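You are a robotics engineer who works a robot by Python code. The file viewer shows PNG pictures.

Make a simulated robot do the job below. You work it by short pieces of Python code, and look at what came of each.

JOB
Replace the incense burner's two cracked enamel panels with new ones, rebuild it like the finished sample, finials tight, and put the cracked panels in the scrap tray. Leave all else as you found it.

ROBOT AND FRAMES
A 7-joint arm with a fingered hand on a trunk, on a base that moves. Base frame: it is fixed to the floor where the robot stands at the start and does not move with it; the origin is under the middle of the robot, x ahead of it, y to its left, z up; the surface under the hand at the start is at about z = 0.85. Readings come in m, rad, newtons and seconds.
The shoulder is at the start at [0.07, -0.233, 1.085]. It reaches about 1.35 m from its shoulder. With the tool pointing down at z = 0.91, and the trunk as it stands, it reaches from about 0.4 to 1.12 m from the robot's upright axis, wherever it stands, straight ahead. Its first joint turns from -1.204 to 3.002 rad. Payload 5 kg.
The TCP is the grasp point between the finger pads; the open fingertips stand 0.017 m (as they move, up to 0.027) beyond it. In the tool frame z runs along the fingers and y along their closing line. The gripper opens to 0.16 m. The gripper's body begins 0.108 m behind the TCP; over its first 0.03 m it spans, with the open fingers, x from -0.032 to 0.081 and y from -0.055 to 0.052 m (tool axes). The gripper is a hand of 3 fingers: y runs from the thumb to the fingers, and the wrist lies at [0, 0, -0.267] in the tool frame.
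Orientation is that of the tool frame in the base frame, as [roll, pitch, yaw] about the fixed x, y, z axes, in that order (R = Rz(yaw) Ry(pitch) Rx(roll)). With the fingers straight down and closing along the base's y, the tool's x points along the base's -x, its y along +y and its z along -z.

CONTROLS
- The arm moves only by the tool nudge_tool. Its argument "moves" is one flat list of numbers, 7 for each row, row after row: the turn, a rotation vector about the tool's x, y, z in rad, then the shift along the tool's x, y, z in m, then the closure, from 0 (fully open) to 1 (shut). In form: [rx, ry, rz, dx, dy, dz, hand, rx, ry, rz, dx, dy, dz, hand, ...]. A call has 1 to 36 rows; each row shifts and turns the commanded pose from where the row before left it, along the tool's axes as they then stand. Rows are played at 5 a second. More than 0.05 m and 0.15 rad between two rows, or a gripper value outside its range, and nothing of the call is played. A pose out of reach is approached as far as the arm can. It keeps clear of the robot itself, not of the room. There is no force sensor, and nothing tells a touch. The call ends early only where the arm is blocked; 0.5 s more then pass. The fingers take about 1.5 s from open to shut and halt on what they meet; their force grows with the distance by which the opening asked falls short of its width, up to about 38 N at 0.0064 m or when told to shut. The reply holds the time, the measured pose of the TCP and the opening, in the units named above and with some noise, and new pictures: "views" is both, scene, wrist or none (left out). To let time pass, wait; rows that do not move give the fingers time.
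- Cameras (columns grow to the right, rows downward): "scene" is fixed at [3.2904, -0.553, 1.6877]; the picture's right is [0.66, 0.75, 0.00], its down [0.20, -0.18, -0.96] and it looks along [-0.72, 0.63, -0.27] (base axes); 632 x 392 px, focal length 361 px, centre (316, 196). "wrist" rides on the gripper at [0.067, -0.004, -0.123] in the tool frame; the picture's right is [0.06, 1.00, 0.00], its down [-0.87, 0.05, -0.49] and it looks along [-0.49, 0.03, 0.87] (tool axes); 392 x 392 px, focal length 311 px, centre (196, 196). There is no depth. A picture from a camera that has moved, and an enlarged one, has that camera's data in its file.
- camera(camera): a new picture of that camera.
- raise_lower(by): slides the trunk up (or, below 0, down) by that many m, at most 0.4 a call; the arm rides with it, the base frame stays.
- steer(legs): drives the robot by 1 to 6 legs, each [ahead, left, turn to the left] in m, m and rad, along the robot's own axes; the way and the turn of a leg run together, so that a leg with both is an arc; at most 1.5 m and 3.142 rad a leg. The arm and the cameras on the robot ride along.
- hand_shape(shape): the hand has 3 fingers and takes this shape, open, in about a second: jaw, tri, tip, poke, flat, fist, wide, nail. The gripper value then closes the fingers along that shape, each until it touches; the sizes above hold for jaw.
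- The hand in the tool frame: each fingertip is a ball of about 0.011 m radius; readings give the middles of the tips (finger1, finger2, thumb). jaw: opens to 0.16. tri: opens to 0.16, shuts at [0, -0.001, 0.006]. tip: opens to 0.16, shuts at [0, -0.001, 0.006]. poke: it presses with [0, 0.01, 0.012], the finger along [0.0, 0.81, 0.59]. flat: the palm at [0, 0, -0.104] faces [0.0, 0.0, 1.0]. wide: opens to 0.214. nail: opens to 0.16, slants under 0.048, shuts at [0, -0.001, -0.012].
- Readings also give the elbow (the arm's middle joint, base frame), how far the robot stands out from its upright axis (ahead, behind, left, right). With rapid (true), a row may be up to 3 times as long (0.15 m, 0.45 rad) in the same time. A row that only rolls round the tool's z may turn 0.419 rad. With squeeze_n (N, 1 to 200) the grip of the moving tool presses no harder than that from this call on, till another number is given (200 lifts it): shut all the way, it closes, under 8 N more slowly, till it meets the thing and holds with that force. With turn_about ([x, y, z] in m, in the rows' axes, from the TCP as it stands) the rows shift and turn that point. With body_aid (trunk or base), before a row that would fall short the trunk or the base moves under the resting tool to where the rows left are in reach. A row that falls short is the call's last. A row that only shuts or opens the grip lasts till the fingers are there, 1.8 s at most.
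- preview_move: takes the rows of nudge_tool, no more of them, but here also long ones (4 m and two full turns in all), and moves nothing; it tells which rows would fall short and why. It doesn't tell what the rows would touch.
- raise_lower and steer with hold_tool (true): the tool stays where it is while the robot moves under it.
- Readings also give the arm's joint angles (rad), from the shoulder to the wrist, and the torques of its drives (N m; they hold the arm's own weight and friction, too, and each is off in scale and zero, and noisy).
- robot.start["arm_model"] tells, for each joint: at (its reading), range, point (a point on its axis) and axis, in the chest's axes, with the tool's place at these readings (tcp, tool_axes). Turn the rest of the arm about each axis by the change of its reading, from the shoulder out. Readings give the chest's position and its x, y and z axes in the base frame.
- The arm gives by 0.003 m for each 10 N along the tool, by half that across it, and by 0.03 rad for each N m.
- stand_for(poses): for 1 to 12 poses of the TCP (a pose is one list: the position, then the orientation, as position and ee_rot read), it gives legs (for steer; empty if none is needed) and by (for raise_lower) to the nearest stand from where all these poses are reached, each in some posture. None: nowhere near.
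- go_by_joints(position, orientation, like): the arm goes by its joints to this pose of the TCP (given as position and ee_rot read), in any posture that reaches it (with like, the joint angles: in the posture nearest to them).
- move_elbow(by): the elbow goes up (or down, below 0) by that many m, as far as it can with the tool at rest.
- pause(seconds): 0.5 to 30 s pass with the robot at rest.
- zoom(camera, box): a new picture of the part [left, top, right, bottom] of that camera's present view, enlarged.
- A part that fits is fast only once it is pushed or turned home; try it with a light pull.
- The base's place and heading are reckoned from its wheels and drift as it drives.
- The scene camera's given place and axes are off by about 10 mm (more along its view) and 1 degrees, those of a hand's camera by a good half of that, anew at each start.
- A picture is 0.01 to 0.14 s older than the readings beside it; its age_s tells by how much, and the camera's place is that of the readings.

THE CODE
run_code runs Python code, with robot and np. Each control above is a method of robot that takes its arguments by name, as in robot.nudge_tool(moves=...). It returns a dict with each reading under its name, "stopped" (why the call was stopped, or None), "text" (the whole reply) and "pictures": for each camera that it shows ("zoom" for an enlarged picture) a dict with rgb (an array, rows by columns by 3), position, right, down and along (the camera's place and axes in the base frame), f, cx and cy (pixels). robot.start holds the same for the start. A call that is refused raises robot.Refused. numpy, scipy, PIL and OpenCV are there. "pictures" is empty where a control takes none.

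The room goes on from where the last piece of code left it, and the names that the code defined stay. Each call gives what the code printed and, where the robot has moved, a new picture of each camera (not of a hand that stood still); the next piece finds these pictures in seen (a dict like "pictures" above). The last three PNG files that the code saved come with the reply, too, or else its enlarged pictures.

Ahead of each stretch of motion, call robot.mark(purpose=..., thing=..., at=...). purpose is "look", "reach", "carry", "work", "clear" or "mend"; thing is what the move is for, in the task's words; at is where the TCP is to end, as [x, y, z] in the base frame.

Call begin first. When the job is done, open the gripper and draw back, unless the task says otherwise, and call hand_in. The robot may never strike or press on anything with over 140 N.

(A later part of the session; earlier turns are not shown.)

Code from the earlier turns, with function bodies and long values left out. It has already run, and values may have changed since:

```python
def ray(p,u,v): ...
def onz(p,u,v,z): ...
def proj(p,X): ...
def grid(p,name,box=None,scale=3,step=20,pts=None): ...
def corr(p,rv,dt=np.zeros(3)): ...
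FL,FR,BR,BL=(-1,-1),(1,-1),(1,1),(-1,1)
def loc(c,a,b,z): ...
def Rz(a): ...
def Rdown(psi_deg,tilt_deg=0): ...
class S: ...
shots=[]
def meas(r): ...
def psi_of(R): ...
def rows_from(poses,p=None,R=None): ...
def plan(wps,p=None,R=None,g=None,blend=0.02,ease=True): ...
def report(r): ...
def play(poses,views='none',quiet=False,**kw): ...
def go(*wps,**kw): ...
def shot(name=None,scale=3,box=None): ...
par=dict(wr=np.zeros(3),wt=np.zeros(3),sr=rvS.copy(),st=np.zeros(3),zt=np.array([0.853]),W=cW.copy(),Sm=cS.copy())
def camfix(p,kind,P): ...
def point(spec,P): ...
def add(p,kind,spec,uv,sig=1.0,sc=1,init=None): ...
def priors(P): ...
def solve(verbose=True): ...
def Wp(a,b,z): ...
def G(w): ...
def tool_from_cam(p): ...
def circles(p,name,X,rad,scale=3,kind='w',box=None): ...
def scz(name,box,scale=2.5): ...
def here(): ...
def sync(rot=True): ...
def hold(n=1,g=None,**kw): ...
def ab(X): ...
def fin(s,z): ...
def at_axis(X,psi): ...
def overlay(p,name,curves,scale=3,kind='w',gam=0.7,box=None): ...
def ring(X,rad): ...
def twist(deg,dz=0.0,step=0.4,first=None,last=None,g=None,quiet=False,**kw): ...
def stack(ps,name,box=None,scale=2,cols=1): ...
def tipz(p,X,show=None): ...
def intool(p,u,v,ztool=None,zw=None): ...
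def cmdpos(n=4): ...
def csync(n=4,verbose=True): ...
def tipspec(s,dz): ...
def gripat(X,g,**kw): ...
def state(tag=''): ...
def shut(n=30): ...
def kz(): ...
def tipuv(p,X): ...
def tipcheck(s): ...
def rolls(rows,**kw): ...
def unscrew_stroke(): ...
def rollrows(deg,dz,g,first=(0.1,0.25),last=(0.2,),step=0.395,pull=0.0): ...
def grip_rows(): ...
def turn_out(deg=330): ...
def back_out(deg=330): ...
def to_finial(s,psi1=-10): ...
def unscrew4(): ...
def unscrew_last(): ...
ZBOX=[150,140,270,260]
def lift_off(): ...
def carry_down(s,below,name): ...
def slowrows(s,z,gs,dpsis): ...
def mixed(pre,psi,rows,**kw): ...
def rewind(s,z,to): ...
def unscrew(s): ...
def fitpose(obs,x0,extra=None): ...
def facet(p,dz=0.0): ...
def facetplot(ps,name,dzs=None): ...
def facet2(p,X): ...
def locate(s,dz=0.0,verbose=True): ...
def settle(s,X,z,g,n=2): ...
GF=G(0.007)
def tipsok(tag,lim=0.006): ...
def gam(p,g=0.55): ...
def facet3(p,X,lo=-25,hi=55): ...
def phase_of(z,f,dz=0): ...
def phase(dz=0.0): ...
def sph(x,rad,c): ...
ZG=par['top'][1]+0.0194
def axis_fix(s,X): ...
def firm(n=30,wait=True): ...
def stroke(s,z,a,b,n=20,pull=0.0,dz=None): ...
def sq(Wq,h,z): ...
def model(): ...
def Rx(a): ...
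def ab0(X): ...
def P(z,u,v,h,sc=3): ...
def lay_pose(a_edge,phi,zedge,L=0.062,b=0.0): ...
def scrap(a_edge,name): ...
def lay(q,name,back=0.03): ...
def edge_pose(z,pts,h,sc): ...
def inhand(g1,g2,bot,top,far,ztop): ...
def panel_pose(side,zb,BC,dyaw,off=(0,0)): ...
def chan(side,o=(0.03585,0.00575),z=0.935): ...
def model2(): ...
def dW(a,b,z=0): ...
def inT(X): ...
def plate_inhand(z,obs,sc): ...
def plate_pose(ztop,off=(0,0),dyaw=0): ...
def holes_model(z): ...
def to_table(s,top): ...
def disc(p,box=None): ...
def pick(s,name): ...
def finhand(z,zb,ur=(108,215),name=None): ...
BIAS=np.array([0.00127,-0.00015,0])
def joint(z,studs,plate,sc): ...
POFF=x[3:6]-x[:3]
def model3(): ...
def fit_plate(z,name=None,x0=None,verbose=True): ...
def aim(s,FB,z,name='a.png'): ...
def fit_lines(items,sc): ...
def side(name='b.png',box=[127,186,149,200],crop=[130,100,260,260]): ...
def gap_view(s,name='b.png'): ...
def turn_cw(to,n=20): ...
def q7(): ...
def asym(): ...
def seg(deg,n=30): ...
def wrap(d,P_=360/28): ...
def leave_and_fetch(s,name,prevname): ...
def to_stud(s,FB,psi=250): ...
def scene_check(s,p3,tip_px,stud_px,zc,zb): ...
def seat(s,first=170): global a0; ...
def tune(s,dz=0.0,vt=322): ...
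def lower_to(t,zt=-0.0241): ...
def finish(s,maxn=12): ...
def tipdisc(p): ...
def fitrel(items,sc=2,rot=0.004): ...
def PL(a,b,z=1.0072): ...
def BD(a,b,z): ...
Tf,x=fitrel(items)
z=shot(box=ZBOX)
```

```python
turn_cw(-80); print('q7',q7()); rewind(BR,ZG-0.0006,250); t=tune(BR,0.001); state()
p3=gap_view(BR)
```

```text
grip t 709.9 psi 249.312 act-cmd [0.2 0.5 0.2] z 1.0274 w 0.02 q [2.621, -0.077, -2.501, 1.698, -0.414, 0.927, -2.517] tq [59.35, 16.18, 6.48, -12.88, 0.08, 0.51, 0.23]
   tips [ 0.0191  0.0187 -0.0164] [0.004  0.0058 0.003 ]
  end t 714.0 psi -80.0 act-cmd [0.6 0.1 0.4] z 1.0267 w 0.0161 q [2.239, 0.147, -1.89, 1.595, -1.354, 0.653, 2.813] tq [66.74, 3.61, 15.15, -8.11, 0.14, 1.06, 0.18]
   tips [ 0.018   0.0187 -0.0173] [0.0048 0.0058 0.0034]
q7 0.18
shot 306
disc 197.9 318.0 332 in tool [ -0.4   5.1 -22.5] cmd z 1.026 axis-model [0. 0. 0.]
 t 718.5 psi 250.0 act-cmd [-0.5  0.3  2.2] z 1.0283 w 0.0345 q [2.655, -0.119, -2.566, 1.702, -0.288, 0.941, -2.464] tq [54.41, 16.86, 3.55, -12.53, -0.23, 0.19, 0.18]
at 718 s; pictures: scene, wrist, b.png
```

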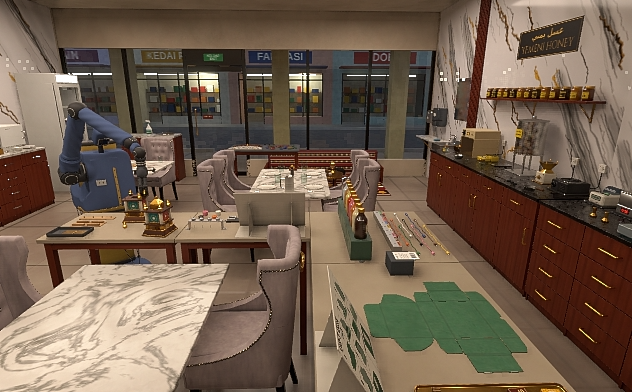

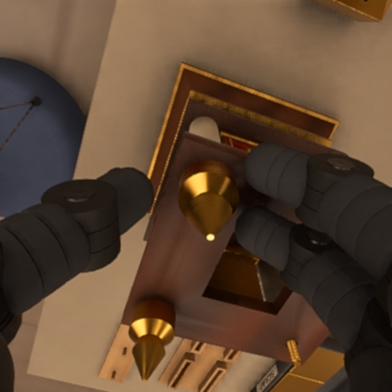

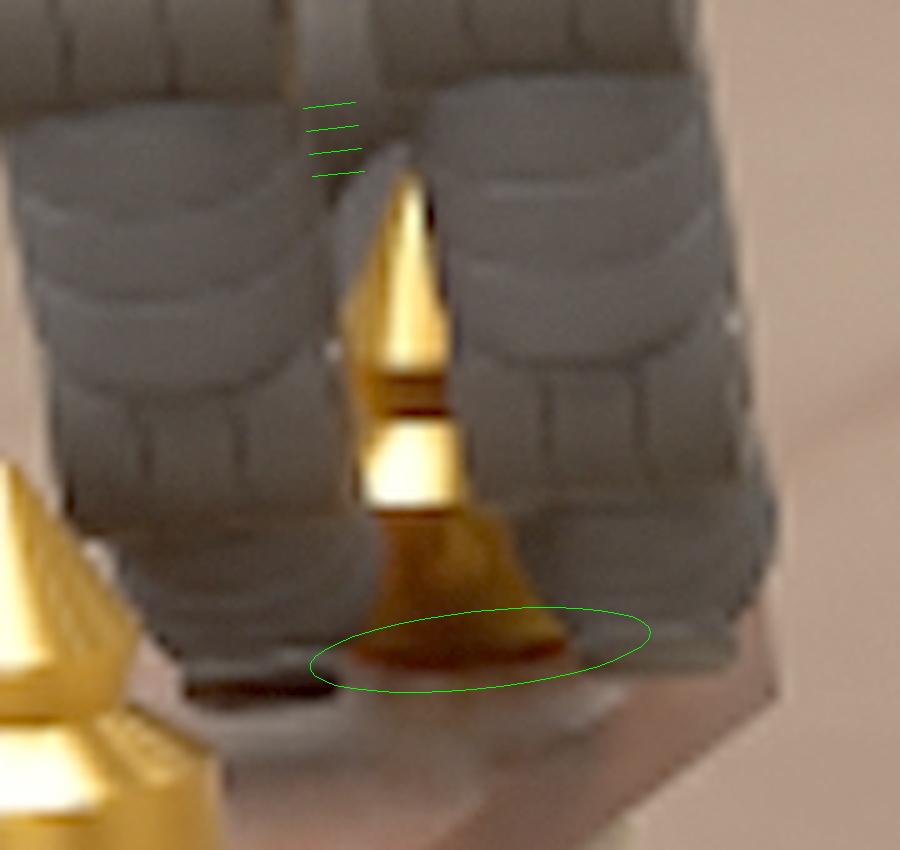

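```python
lower_to(t,zt=t[2]-0.0004); t=tune(BR,0.001); state()
```

```text
shift [-0.3  0.6  0.4]
shot 307
disc 183.3 324.5 357 in tool [  0.8   3.3 -25.4] cmd z 1.0256 axis-model [ 0.5 -0.5  0. ]
 t 720.2 psi 250.0 act-cmd [-0.9  0.2 -0.2] z 1.0254 w 0.0289 q [2.63, -0.093, -2.525, 1.698, -0.374, 0.93, -2.506] tq [54.56, 15.33, 4.01, -11.92, -0.13, 0.14, 0.17]
at 720 s; pictures: scene, wrist, 1911_zoom.png
```

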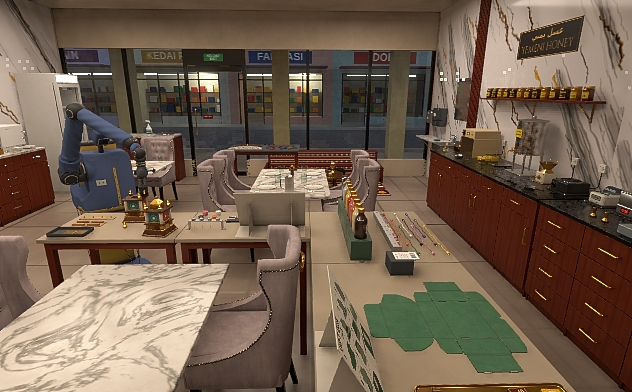

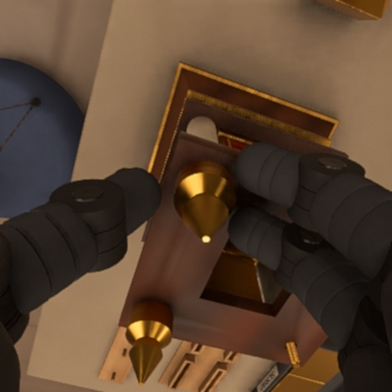

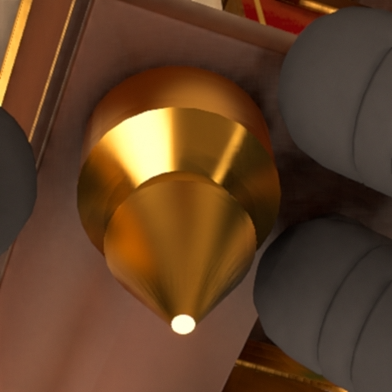

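```python
play([(S.p+[0,0,0.0004],S.R,G(0.024))],quiet=True)
ph=seat(BR)
```

```text
grip t 723.0 psi 250.0 act-cmd [1.  0.7 0.5] z 1.0265 w 0.0162 q [2.62, -0.08, -2.501, 1.698, -0.419, 0.925, -2.529] tq [56.66, 15.17, 5.74, -11.78, 0.03, 0.64, 0.22]
   tips [ 0.0175  0.0187 -0.0179] [0.0059 0.0053 0.0037]
   psi 80 q7tq 0.16 tips [ 0.0161  0.0186 -0.0176] tq [0.61, -0.74] t 725.8
   psi 40 q7tq 0.32 tips [ 0.0161  0.0189 -0.0176] tq [-0.21, -0.89] t 727.1
   psi 5 q7tq 0.60 tips [ 0.0161  0.0187 -0.0176] tq [-0.02, -1.2] t 728.3
shot 308
shot 309
   facets {'ph': 4.9, 'hand': -174.7, 'rel': 12.5, 'amp': 30, 'fit': 7, 'span': 65}
at 728 s; pictures: scene, wrist, 1921_zoom.png, 1922_zoom.png
```

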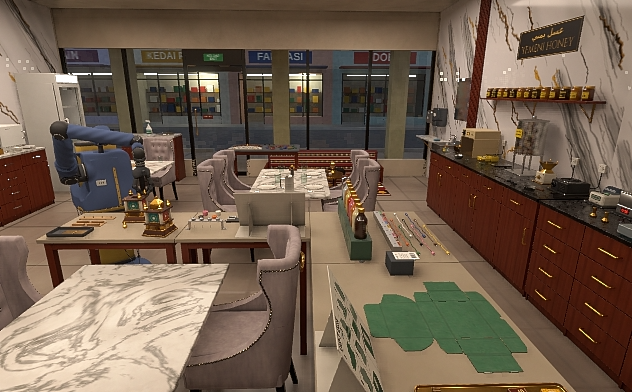

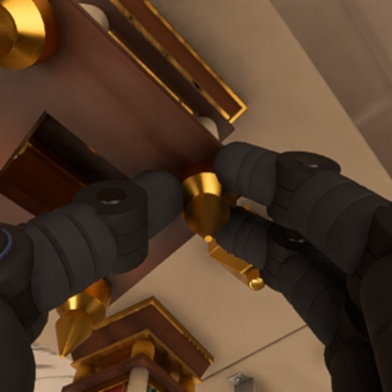

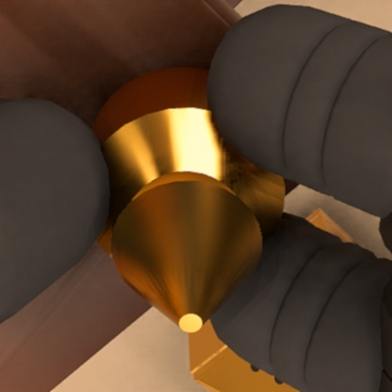

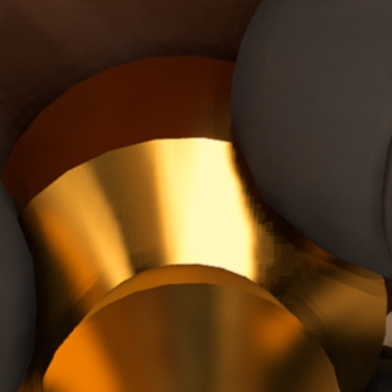

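```python
a0=asym(); print(finish(BR,8))
```

```text
shot 310
shot 311
   facets {'ph': 4.9, 'hand': -174.7, 'rel': 12.5, 'amp': 31, 'fit': 7, 'span': 65}
   psi -4 q7tq 0.51 tips [ 0.0161  0.0187 -0.0176] tq [0.0, -1.16] t 729.1
shot 312
shot 313
   facets {'ph': 9.9, 'hand': 176.3, 'rel': 0.7, 'amp': 28, 'fit': 10, 'span': 66}
      slip 1.1
   psi -13 q7tq 0.52 tips [ 0.0161  0.0187 -0.0176] tq [-0.17, -0.5] t 729.8
shot 314
shot 315
   facets {'ph': 1.8, 'hand': 167.5, 'rel': 1.5, 'amp': 28, 'fit': 9, 'span': 65}
      slip 0.8
   psi -22 q7tq 0.48 tips [ 0.0161  0.0191 -0.0176] tq [-0.56, -0.75] t 730.6
shot 316
shot 317
   facets {'ph': 6.0, 'hand': 158.3, 'rel': 2.0, 'amp': 26, 'fit': 12, 'span': 66}
      slip 0.5
   psi -31 q7tq 0.55 tips [ 0.0161  0.0191 -0.0176] tq [-0.6, -0.23] t 731.3
shot 318
shot 319
   facets {'ph': 10.2, 'hand': 149.4, 'rel': 2.3, 'amp': 26, 'fit': 12, 'span': 62}
      slip 0.3
   psi -40 q7tq 0.64 tips [ 0.0161  0.0187 -0.0176] tq [-0.59, -0.4] t 732.1
shot 320
shot 321
   facets {'ph': 3.7, 'hand': 140.7, 'rel': 4.4, 'amp': 30, 'fit': 7, 'span': 62}
      slip 2.1
   psi -49 q7tq 0.66 tips [ 0.0161  0.0184 -0.0176] tq [-0.74, -0.26] t 732.9
shot 322
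shot 323
   facets {'ph': 10.0, 'hand': 131.6, 'rel': 6.9, 'amp': 32, 'fit': 9, 'span': 62}
      slip 2.5
   psi -58 q7tq 0.48 tips [ 0.0134  0.0184 -0.0176] tq [-0.91, -0.56] t 733.8
shot 324
shot 325
   facets {'ph': 8.8, 'hand': 122.5, 'rel': 2.1, 'amp': 33, 'fit': 7, 'span': 54}
      slip 8.1
followed 48 peak 0.66
(47.68571428571428, 0.66)
at 734 s; pictures: scene, wrist, 1943_zoom.png, 1945_zoom.png, 1946_zoom.png
```

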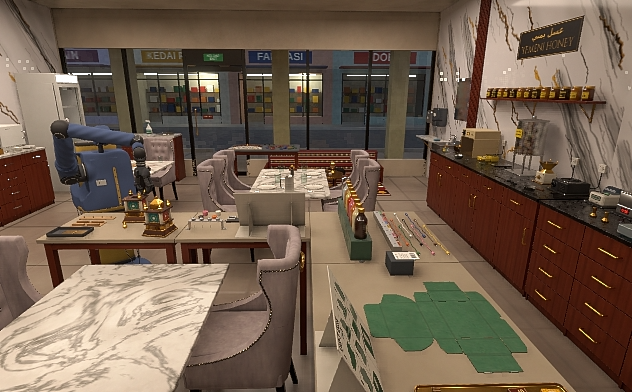

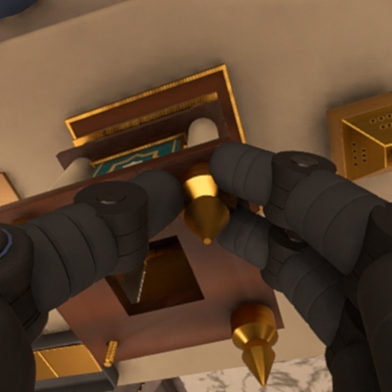

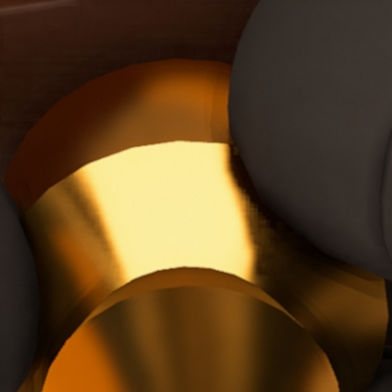

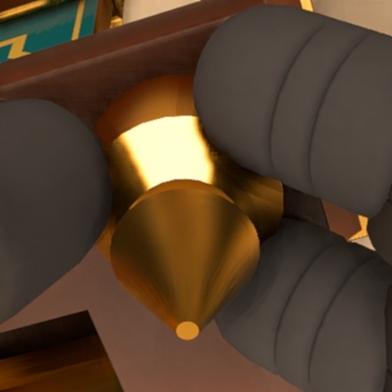

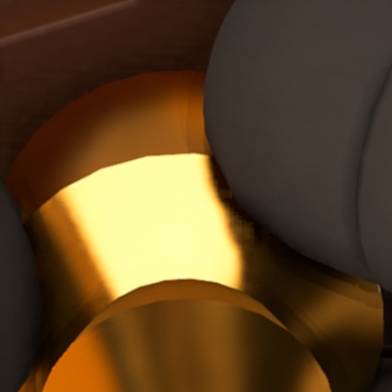

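```python
p=shot(); overlay(p,'b.png',model3(),scale=2)
leave_and_fetch(FL,'finial','finial')
p=shot('a.png',scale=2)
```

```text
shot 326
csync [ 0.  -0.1  1.1] [0.   0.   0.01] actual-cmd [0.4 2.1 0.9]
lowest 1.0615135254397101 sample 0.17876478234565105 19
t 739.7 stopped None pos [ 0.8606 -0.0685  0.9249] err mm [-1.8  1.1 -0.1] roterr [ 0.02  0.31 -0.09] psi -126.1 w 0.0371 q [2.29, 0.188, -2.409, 1.522, -0.932, 0.733, -2.812]
csync [-0.3 -0.  -0.3] [ 0.    0.   -0.06] actual-cmd [-0.7  0.9  0.3]
shot 327
at 740 s; pictures: scene, wrist, b.png, a.png
```

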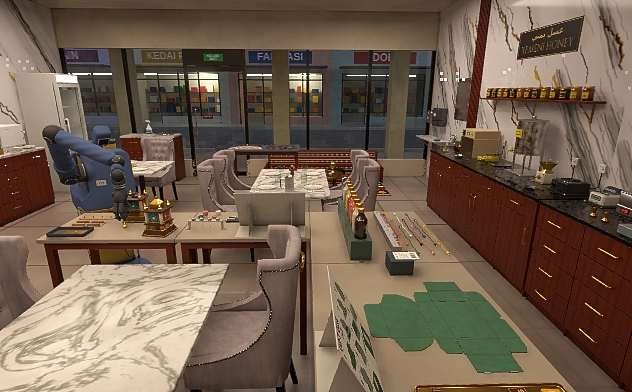

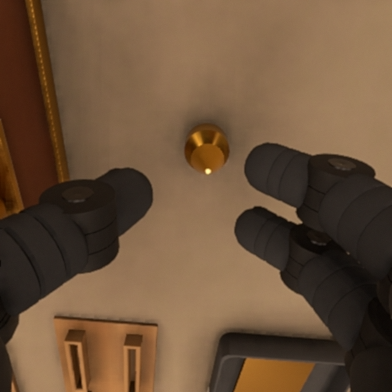

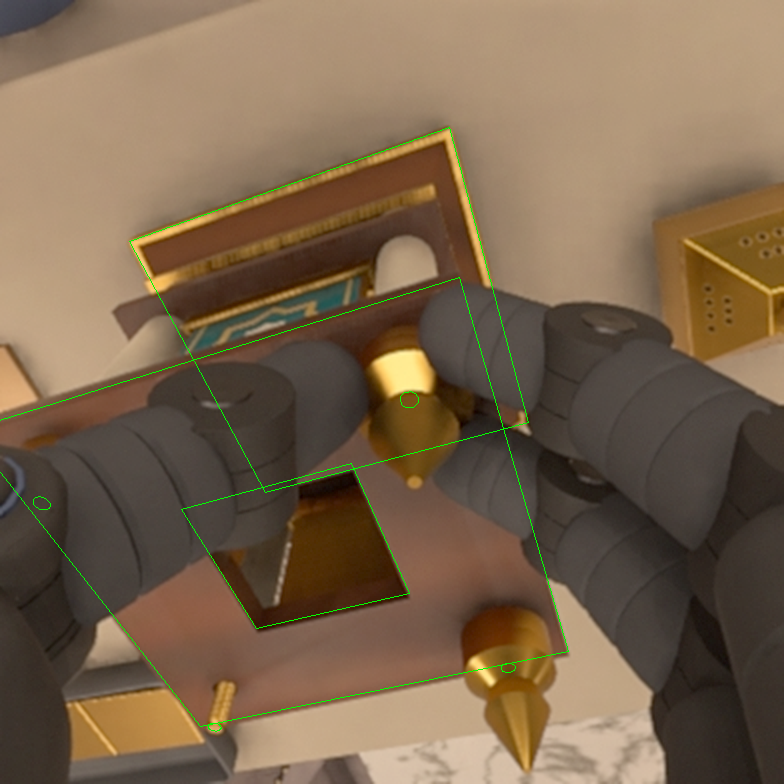

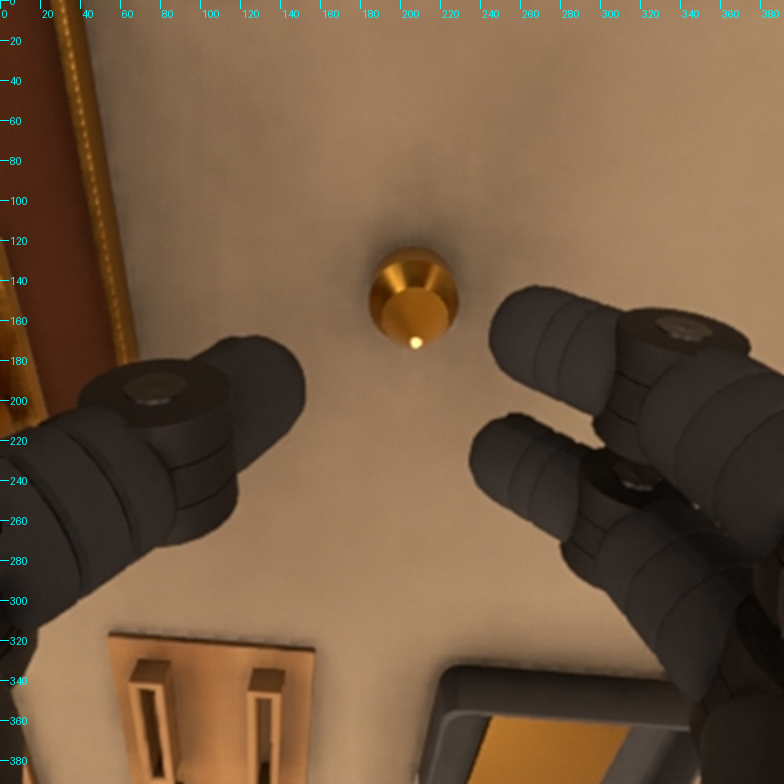

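```python
za,zg,zc,zb=pick(FL,'finial')
FB,FA=finhand(zc,zb); FB+=BIAS; print(FB)
assert np.linalg.norm(FB[:2]-[-0.0005,0.0037])<0.002 and np.degrees(np.linalg.norm(FA[:2]))<5
to_stud(FL,FB)
p=shot(); overlay(p,'a.png',model3(),scale=3)
zc2=shot(box=ZBOX); FB2,FA2=finhand(zc2,zb); FB2+=BIAS
pa,Ra=here(); print('bottom vs stud (mm)',((pa+Ra@(FB2-[0,0.0011,0])-fin(FL,1.0215))*1000).round(1))
p3=gap_view(FL)
```

```text
shot 328
tip 209.390243902439 223.96646341463415 328 [ 0.4  5.7 30.7]
shot 329
tip 177.68207282913164 325.8893557422969 357 [ -0.9   2.9 -23.4]
grip t 742.7 psi 234 act-cmd [-0.4  0.9  1.3] z 0.8708 w 0.0148 q [2.227, 0.195, -2.41, 1.538, -0.901, 0.663, -2.787] tq [72.98, 0.1, 11.01, -9.31, -0.11, 0.22, 0.22]
   tips [ 0.0164  0.0194 -0.0188] [0.0061 0.0067 0.0042]
shot 330
lift t 744.1 psi 234 act-cmd [-0.4 -0.2  0.7] z 0.8822 w 0.015 q [2.241, 0.195, -2.41, 1.534, -0.908, 0.677, -2.793] tq [73.3, 0.89, 10.97, -9.79, -0.15, 0.27, 0.18]
   tips [ 0.0158  0.017  -0.0175] [0.0055 0.0061 0.0033]
shot 331
(np.float64(185.5520231213873), np.float64(329.9219653179191), np.int64(346)) (np.float64(189.3495575221239), np.float64(332.6592920353982), np.int64(339)) bottom below TCP 0.019297427807092704
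bottom [-2.44  3.23] rms 0.031 36 tip [-1.76  4.24] tilt deg [-0.9 -1.3]
[-0.00116953  0.00308416  0.01929743]
csync [-0.  -0.2 -0.2] [0. 0. 0.] actual-cmd [-0.4 -0.1  1. ]
lowest 1.0763609468181743
t 747.6 stopped None pos [ 0.7523 -0.0217  1.0436] err mm [-0.9  1.6 -0.2] roterr [-0.13  0.14  0.19] psi -109.8 w 0.015 q [2.501, 0.204, -2.313, 1.709, -0.962, 0.829, -2.951]
above stud t 747.6 psi 250 act-cmd [-1.   0.8 -1.3] z 1.0425 w 0.015 q [2.501, 0.204, -2.313, 1.709, -0.962, 0.829, -2.951] tq [61.44, 3.09, 10.44, -10.66, -0.12, 0.11, 0.24]
   tips [ 0.0158  0.017  -0.0175] [0.0055 0.0061 0.0033]
shot 332
shot 333
bottom [-2.6  3.3] rms 0.067 36 tip [-1.79  4.32] tilt deg [-1.1 -1.4]
bottom vs stud (mm) [-1.   0.6  1.7]
at 748 s; pictures: scene, wrist, a.png, b.png
```

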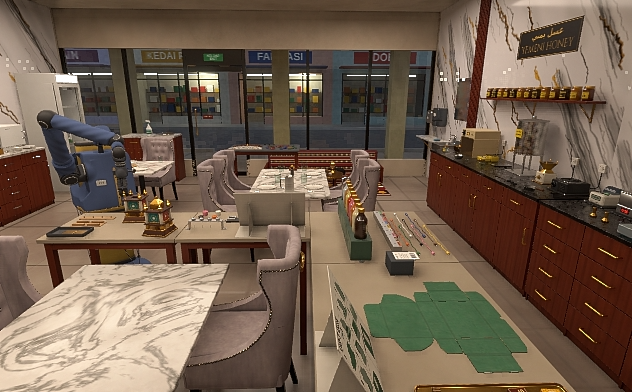

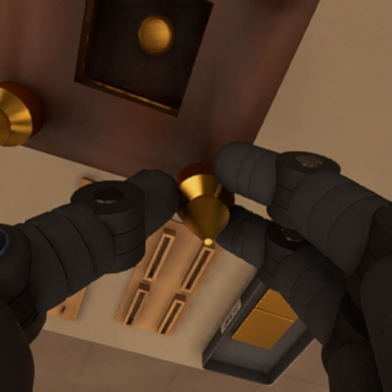

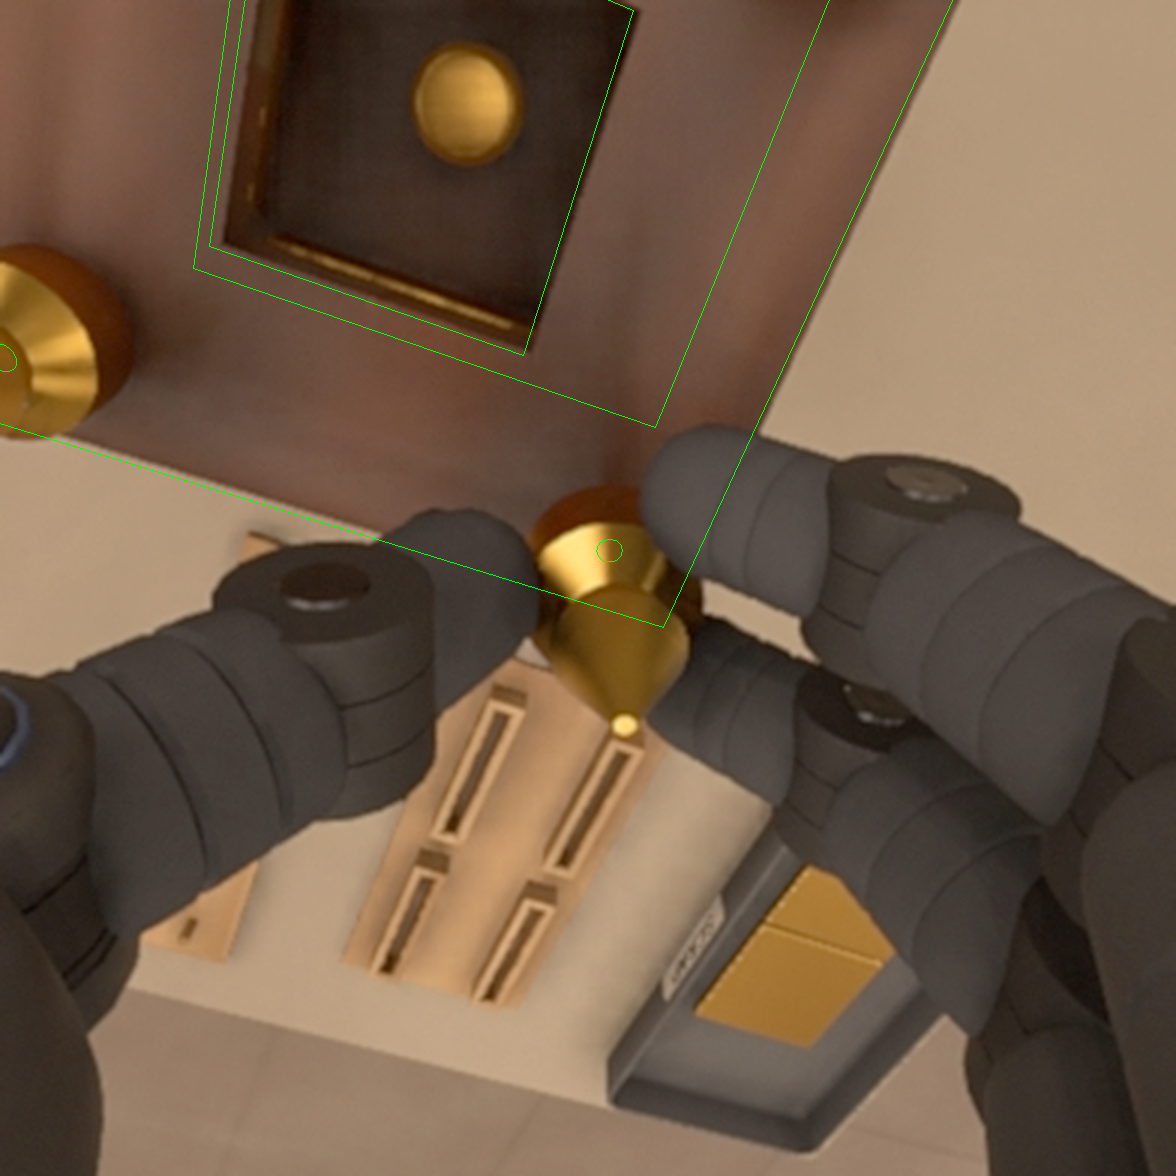

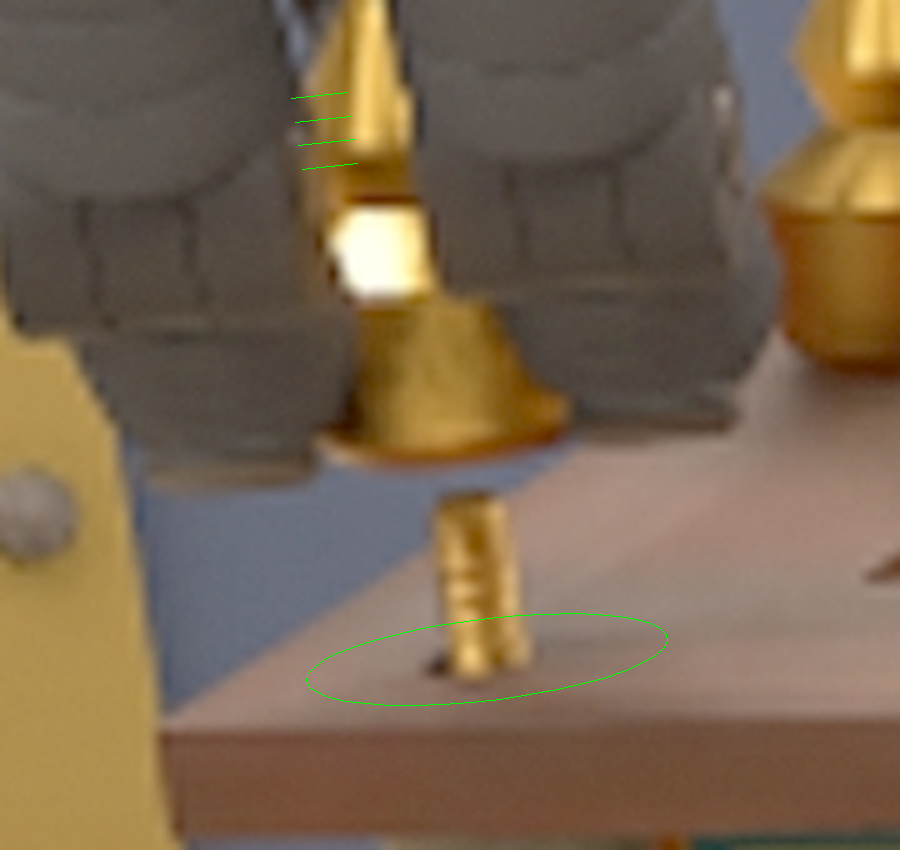

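```python
POFF_old=POFF.copy(); POFF=POFF+np.array([x[6],x[7],0]); print(POFF)
z1=shot(box=[50,45,130,125]); z2=shot(box=[140,80,220,160]); z3=shot(box=[185,0,265,80])
for i,z in enumerate((z1,z2,z3)): overlay(z,'abc'[i]+'.png',model3(),scale=2)
```

```text
[-2.52857653e-05 -1.52688194e-03  1.03953054e-04]
shot 334
shot 335
shot 336
at 748 s; pictures: a.png, b.png, c.png
```

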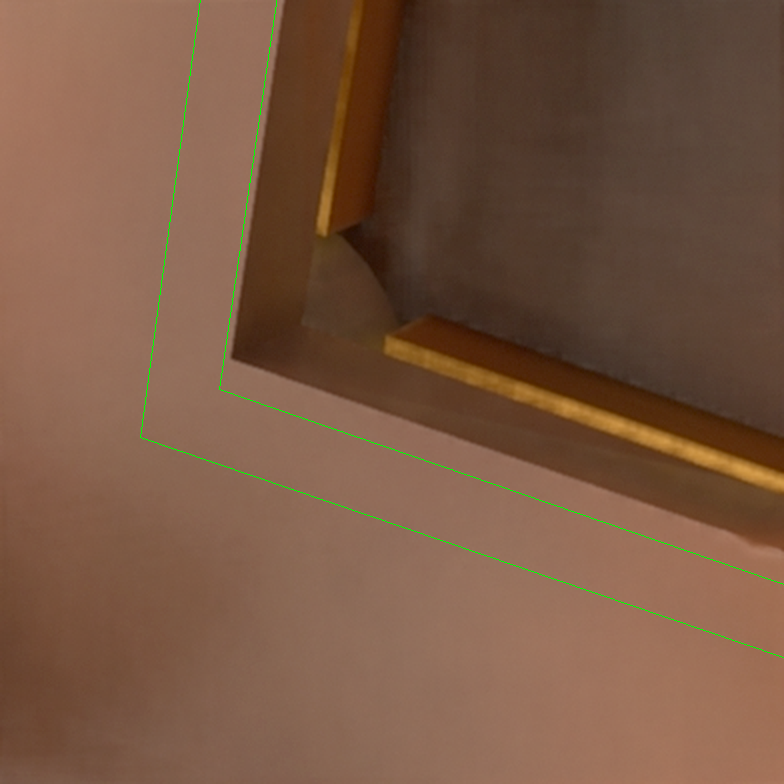

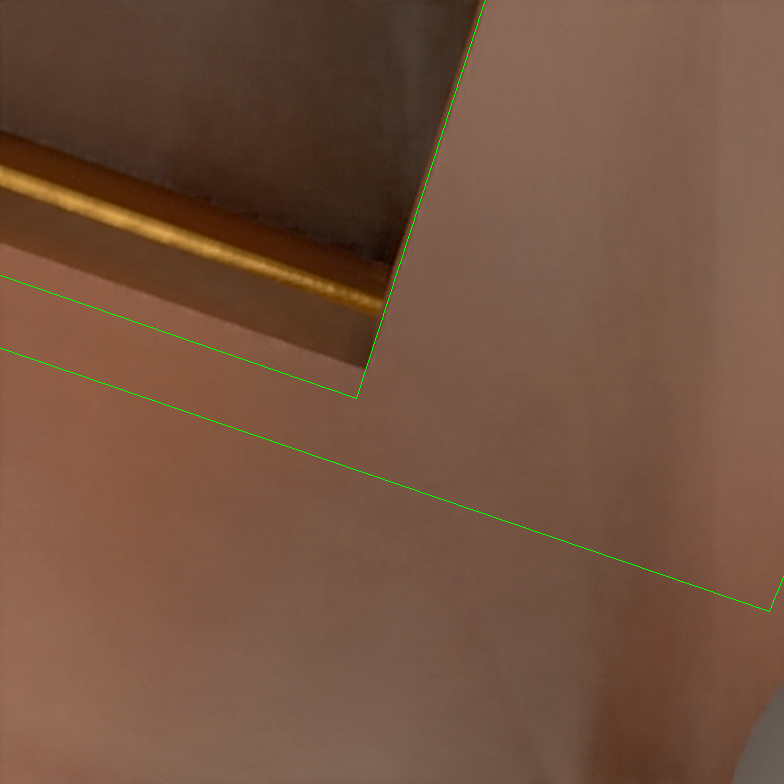

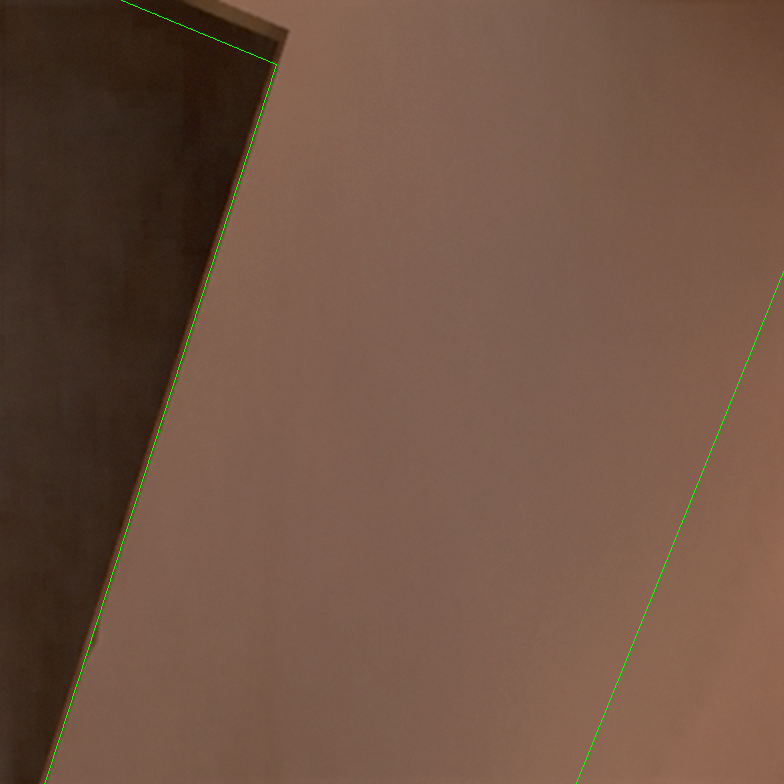

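```python
hh=0.0245
items=[(z1,(231,358),PL(-hh,hh),0),(z2,(366,370),PL(-hh,-hh),0),(z3,(289,31),PL(hh,-hh),0)]
print([np.round(z['position'],4) for z in (z1,z2,z3,zc2)])
Tf,x=fitrel(items)
st=Tf(fin(FL,1.0215)); u,v=proj(camfix(z2,'w',par),st)[0]
print('stud via cam',(intool(z2,u,v,zw=st[2])*1000).round(2),'finial bottom',(FB2*1000).round(2)); print(S.R.round(2))
```

```text
[array([0.7709, 0.0422, 1.1651]), array([0.7709, 0.0422, 1.1651]), array([0.7709, 0.0422, 1.1651]), array([0.7709, 0.0422, 1.1651])]
res [-0.2  0.1  0.1 -0.   0.1 -0.1 -0.2 -0.1 -0.1 -0.7  0.   0. ] x [ 0.78  1.04 -0.69 -0.64 -0.42 -0.55  0.    0.  ]
stud via cam [-0.31  3.62 21.65] finial bottom [-1.33  3.15 19.3 ]
[[ 0.34  0.94  0.  ]
 [ 0.94 -0.34  0.  ]
 [ 0.    0.   -1.  ]]
at 748 s; pictures: none, as the robot has not moved
```

```python
csync(2)
d=S.R@np.array([0.0010,0.0004,0])
go(dict(p=S.p+d+[0,0,-0.001],v=0.002,b=0),dict(p=S.p+d+[0,0,-0.009],v=0.002),quiet=True)
tipsok('on stud',0.004); z=shot(box=ZBOX); print(tipdisc(zc2),tipdisc(z)); 
p3=gap_view(FL); stack([zc2,z],'a.png',scale=1.5,cols=2)
```

```text
csync [ 0.1  0.3 -0. ] [ 0.01  0.   -0.01] actual-cmd [-1.1  0.4 -1.3]
on stud t 749.1 psi 250 act-cmd [ 0.7 -0.8  2.6] z 1.0374 w 0.0156 q [2.491, 0.204, -2.314, 1.709, -0.956, 0.819, -2.95] tq [56.6, 0.93, 9.29, -10.53, 0.07, -0.4, 0.16]
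   tips [ 0.0158  0.017  -0.0175] [0.0055 0.0061 0.0033]
shot 337
(np.float64(190.1156156156156), np.float64(332.9384384384384), np.int64(333)) (np.float64(199.44459833795014), np.float64(329.2451523545706), np.int64(361))
at 749 s; pictures: scene, wrist, b.png, a.png
```

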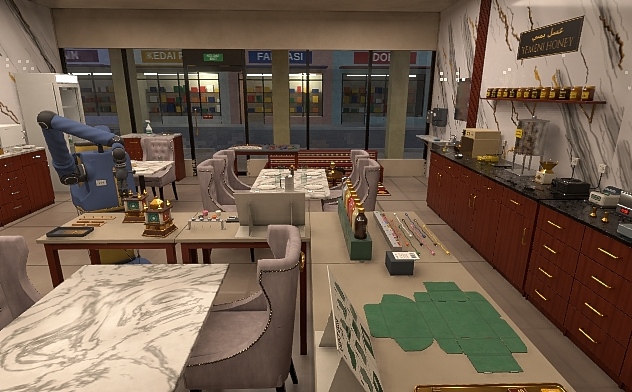

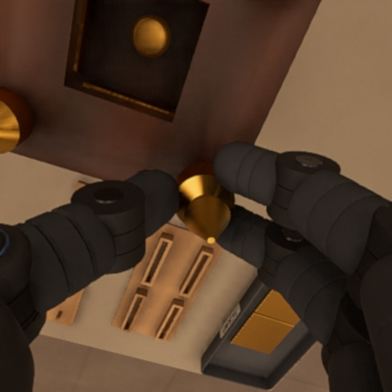

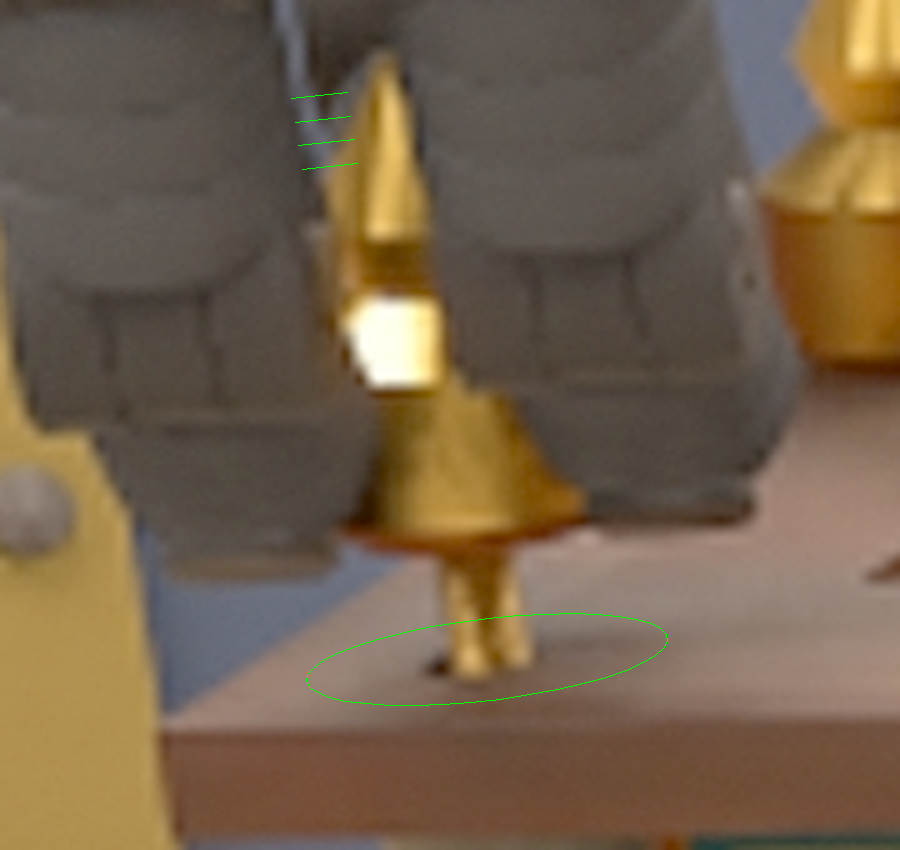

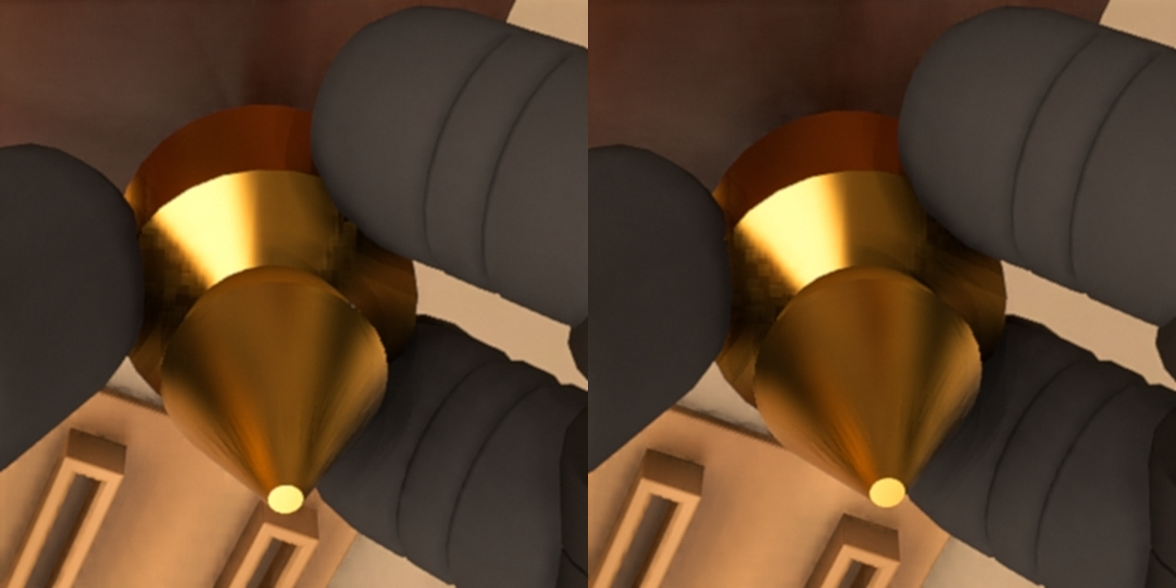

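```python
go(dict(p=S.p+S.R@np.array([0,-0.0008,0])+[0,0,-0.0042],v=0.0015),quiet=True)
tipsok('on thread',0.004); z=shot(box=ZBOX); print(tipdisc(z)); 
p3=gap_view(FL); stack([shots[-2],shots[-1]],'a.png',scale=1.5,cols=2)
```

```text
on thread t 750.0 psi 250 act-cmd [-0.1 -1.3  1. ] z 1.0316 w 0.0152 q [2.487, 0.208, -2.311, 1.719, -0.955, 0.808, -2.941] tq [60.7, 1.88, 11.44, -10.73, 0.15, 0.12, 0.23]
   tips [ 0.0158  0.017  -0.0175] [0.0055 0.0061 0.0033]
shot 338
(np.float64(190.02209944751382), np.float64(330.4226519337017), np.int64(362))
at 750 s; pictures: scene, wrist, b.png, a.png
```

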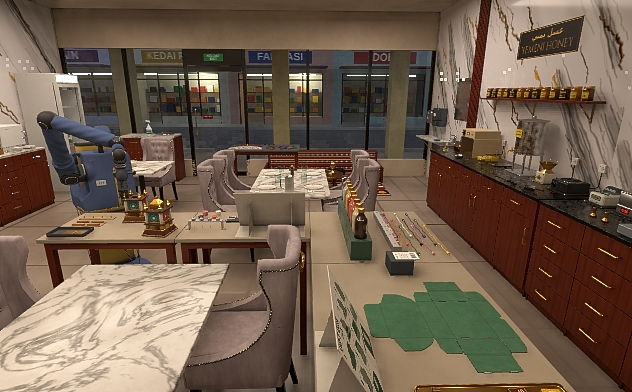

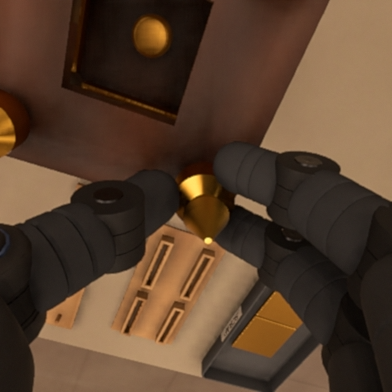

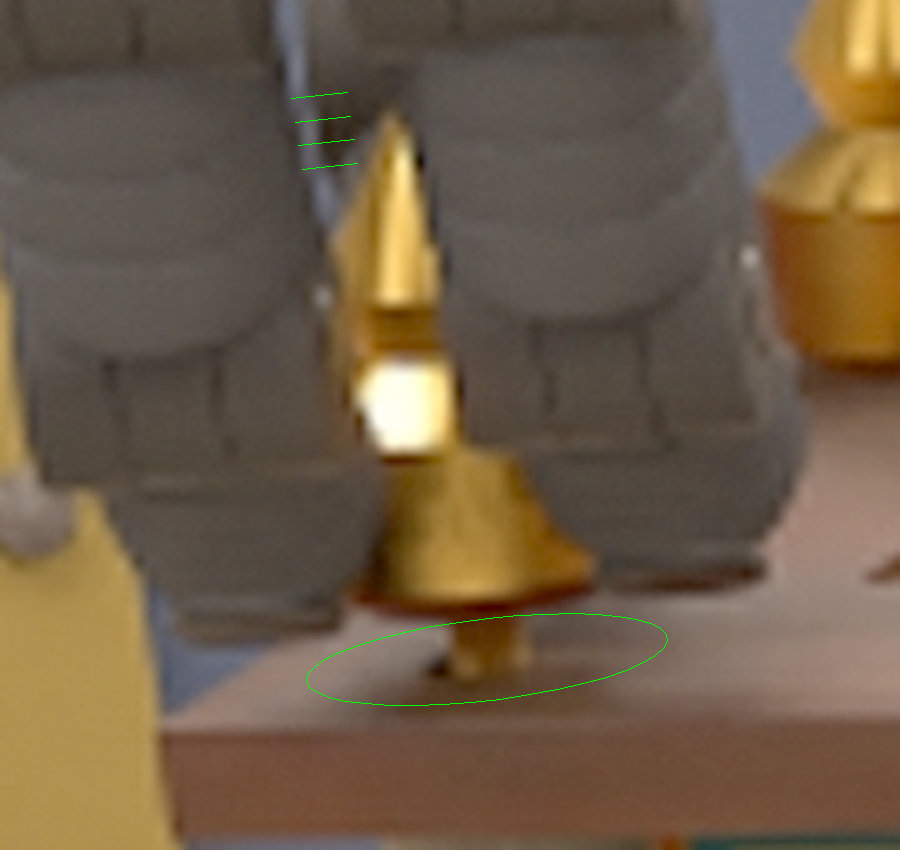

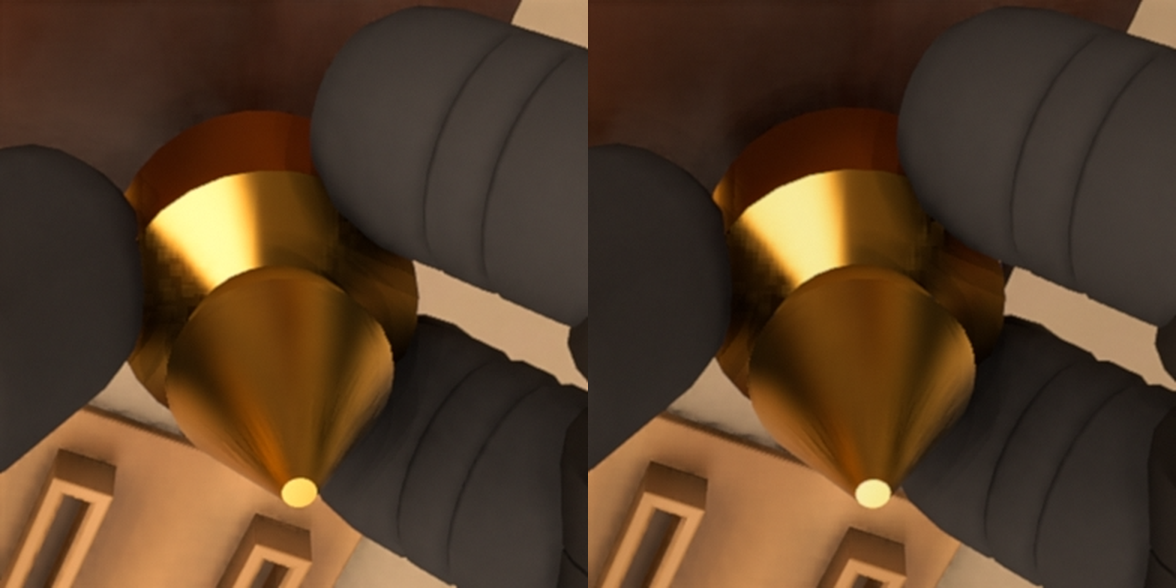

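```python
go(dict(p=S.p+[0,0,-0.002],v=0.001),quiet=True)
tipsok('pushed',0.004); z=shot(box=ZBOX); u,v,n=tipdisc(z); print(u,v,n); 
p3=gap_view(FL); stack([shots[-2],shots[-1]],'a.png',scale=1.5,cols=2)
t=intool(z,u,v,zw=par['tip'][1]+0.0045); print('tip in tool',(t*1000).round(1))
csync(3); cm=S.R.T@(fin(FL,S.p[2])-S.p); print('model axis in cmd frame',(cm*1000).round(1))
```

```text
pushed t 750.8 psi 250 act-cmd [-0.2 -0.5  1.2] z 1.0298 w 0.0151 q [2.484, 0.206, -2.311, 1.719, -0.953, 0.805, -2.939] tq [61.19, -0.24, 12.43, -11.07, 0.75, 0.02, 0.23]
   tips [ 0.0167  0.017  -0.0187] [0.0061 0.0061 0.0047]
shot 339
177.14801864801865 335.77039627039625 429
tip in tool [ -1.4   2.9 -24.5]
csync [-0.1 -0.3  1.5] [-0.01 -0.    0.  ] actual-cmd [-0.1 -0.2 -0.3]
model axis in cmd frame [-2.2  2.4  0. ]
at 751 s; pictures: scene, wrist, b.png, a.png
```

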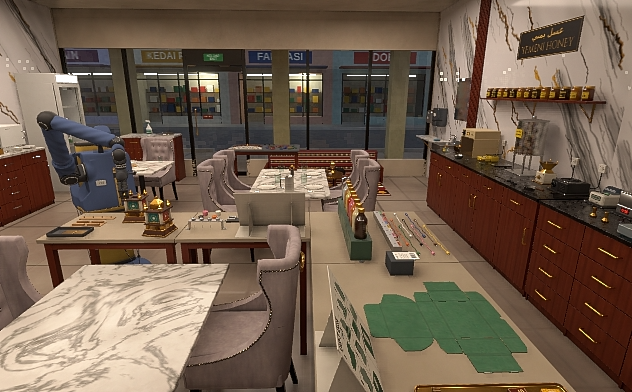

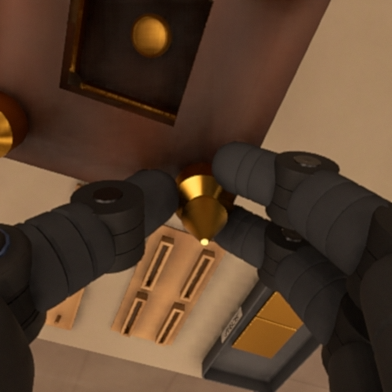

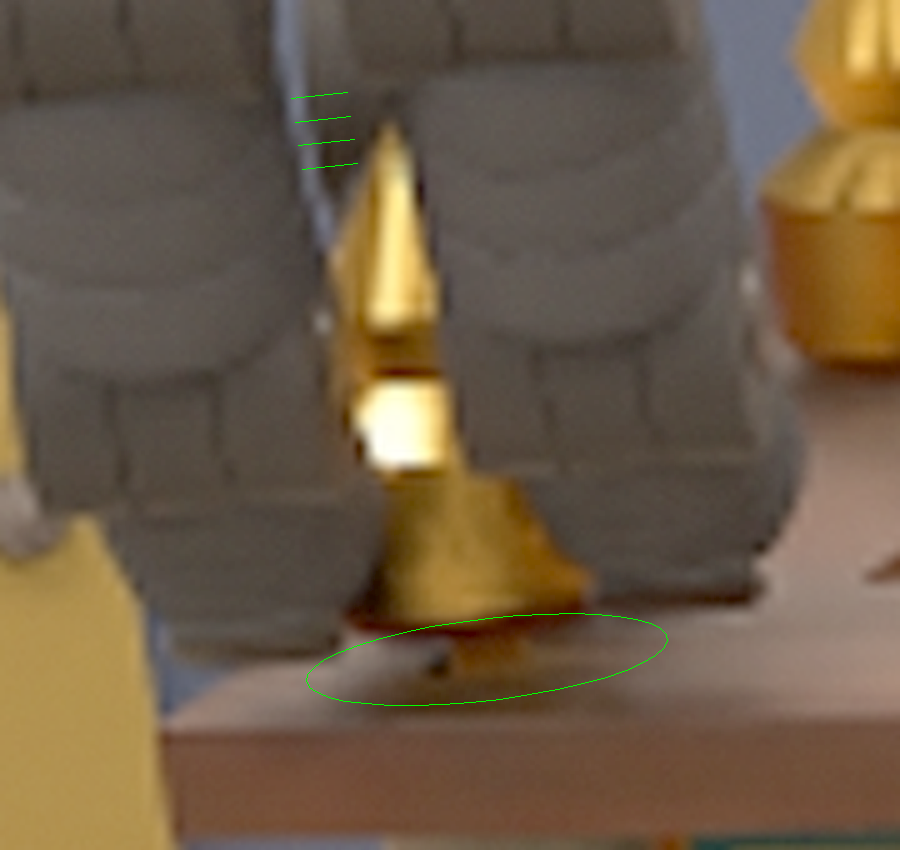

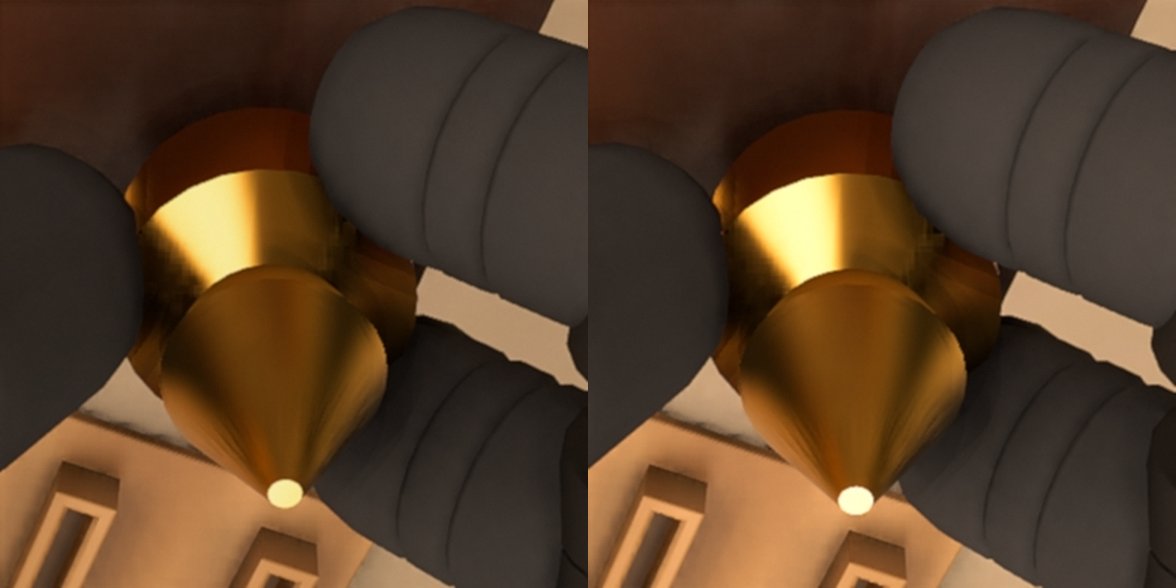

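```python
robot.mark(purpose='work',thing='finial',at=list(fin(FL,1.0258)))
COFF=np.array([-0.0015,0.0023,0])
try:
    rolls(rollrows(-130,-130/360*0.001,GF),squeeze_n=16)
    assert tipsok('part',0.005)
    rolls(rollrows(-200,-200/360*0.001,GF),squeeze_n=16); assert tipsok('end',0.006)
finally:
    COFF=np.array([0,0.004,0])
z=shot(box=ZBOX); u,v,n=tipdisc(z); print(u,v,n); assert abs(u-178)<15
rewind(FL,ZG+0.0024,250); t=tune(FL,0.0037); p3=gap_view(FL)
```

```text
part t 752.8 psi 120.0 act-cmd [ 0.6  0.8 -0.4] z 1.0294 w 0.0152 q [2.334, 0.295, -2.073, 1.672, -1.253, 0.691, -0.787] tq [63.98, -1.49, 13.94, -8.81, 0.13, 0.46, 0.04]
   tips [ 0.0167  0.017  -0.0187] [0.0061 0.0061 0.0047]
end t 755.5 psi -80.0 act-cmd [-0.1 -0.8 -0.7] z 1.0285 w 0.0146 q [2.306, 0.311, -2.025, 1.682, -1.3, 0.663, 2.702] tq [63.42, -3.39, 14.48, -8.43, 0.32, 0.72, 0.09]
   tips [ 0.0149  0.0168 -0.0187] [0.0062 0.0065 0.0047]
shot 340
173.90689655172415 332.3448275862069 290
shot 341
disc 196.4 326.5 357 in tool [  0.8   4.7 -25.6] cmd z 1.029 axis-model [0. 0. 0.]
at 760 s; pictures: scene, wrist, b.png
```

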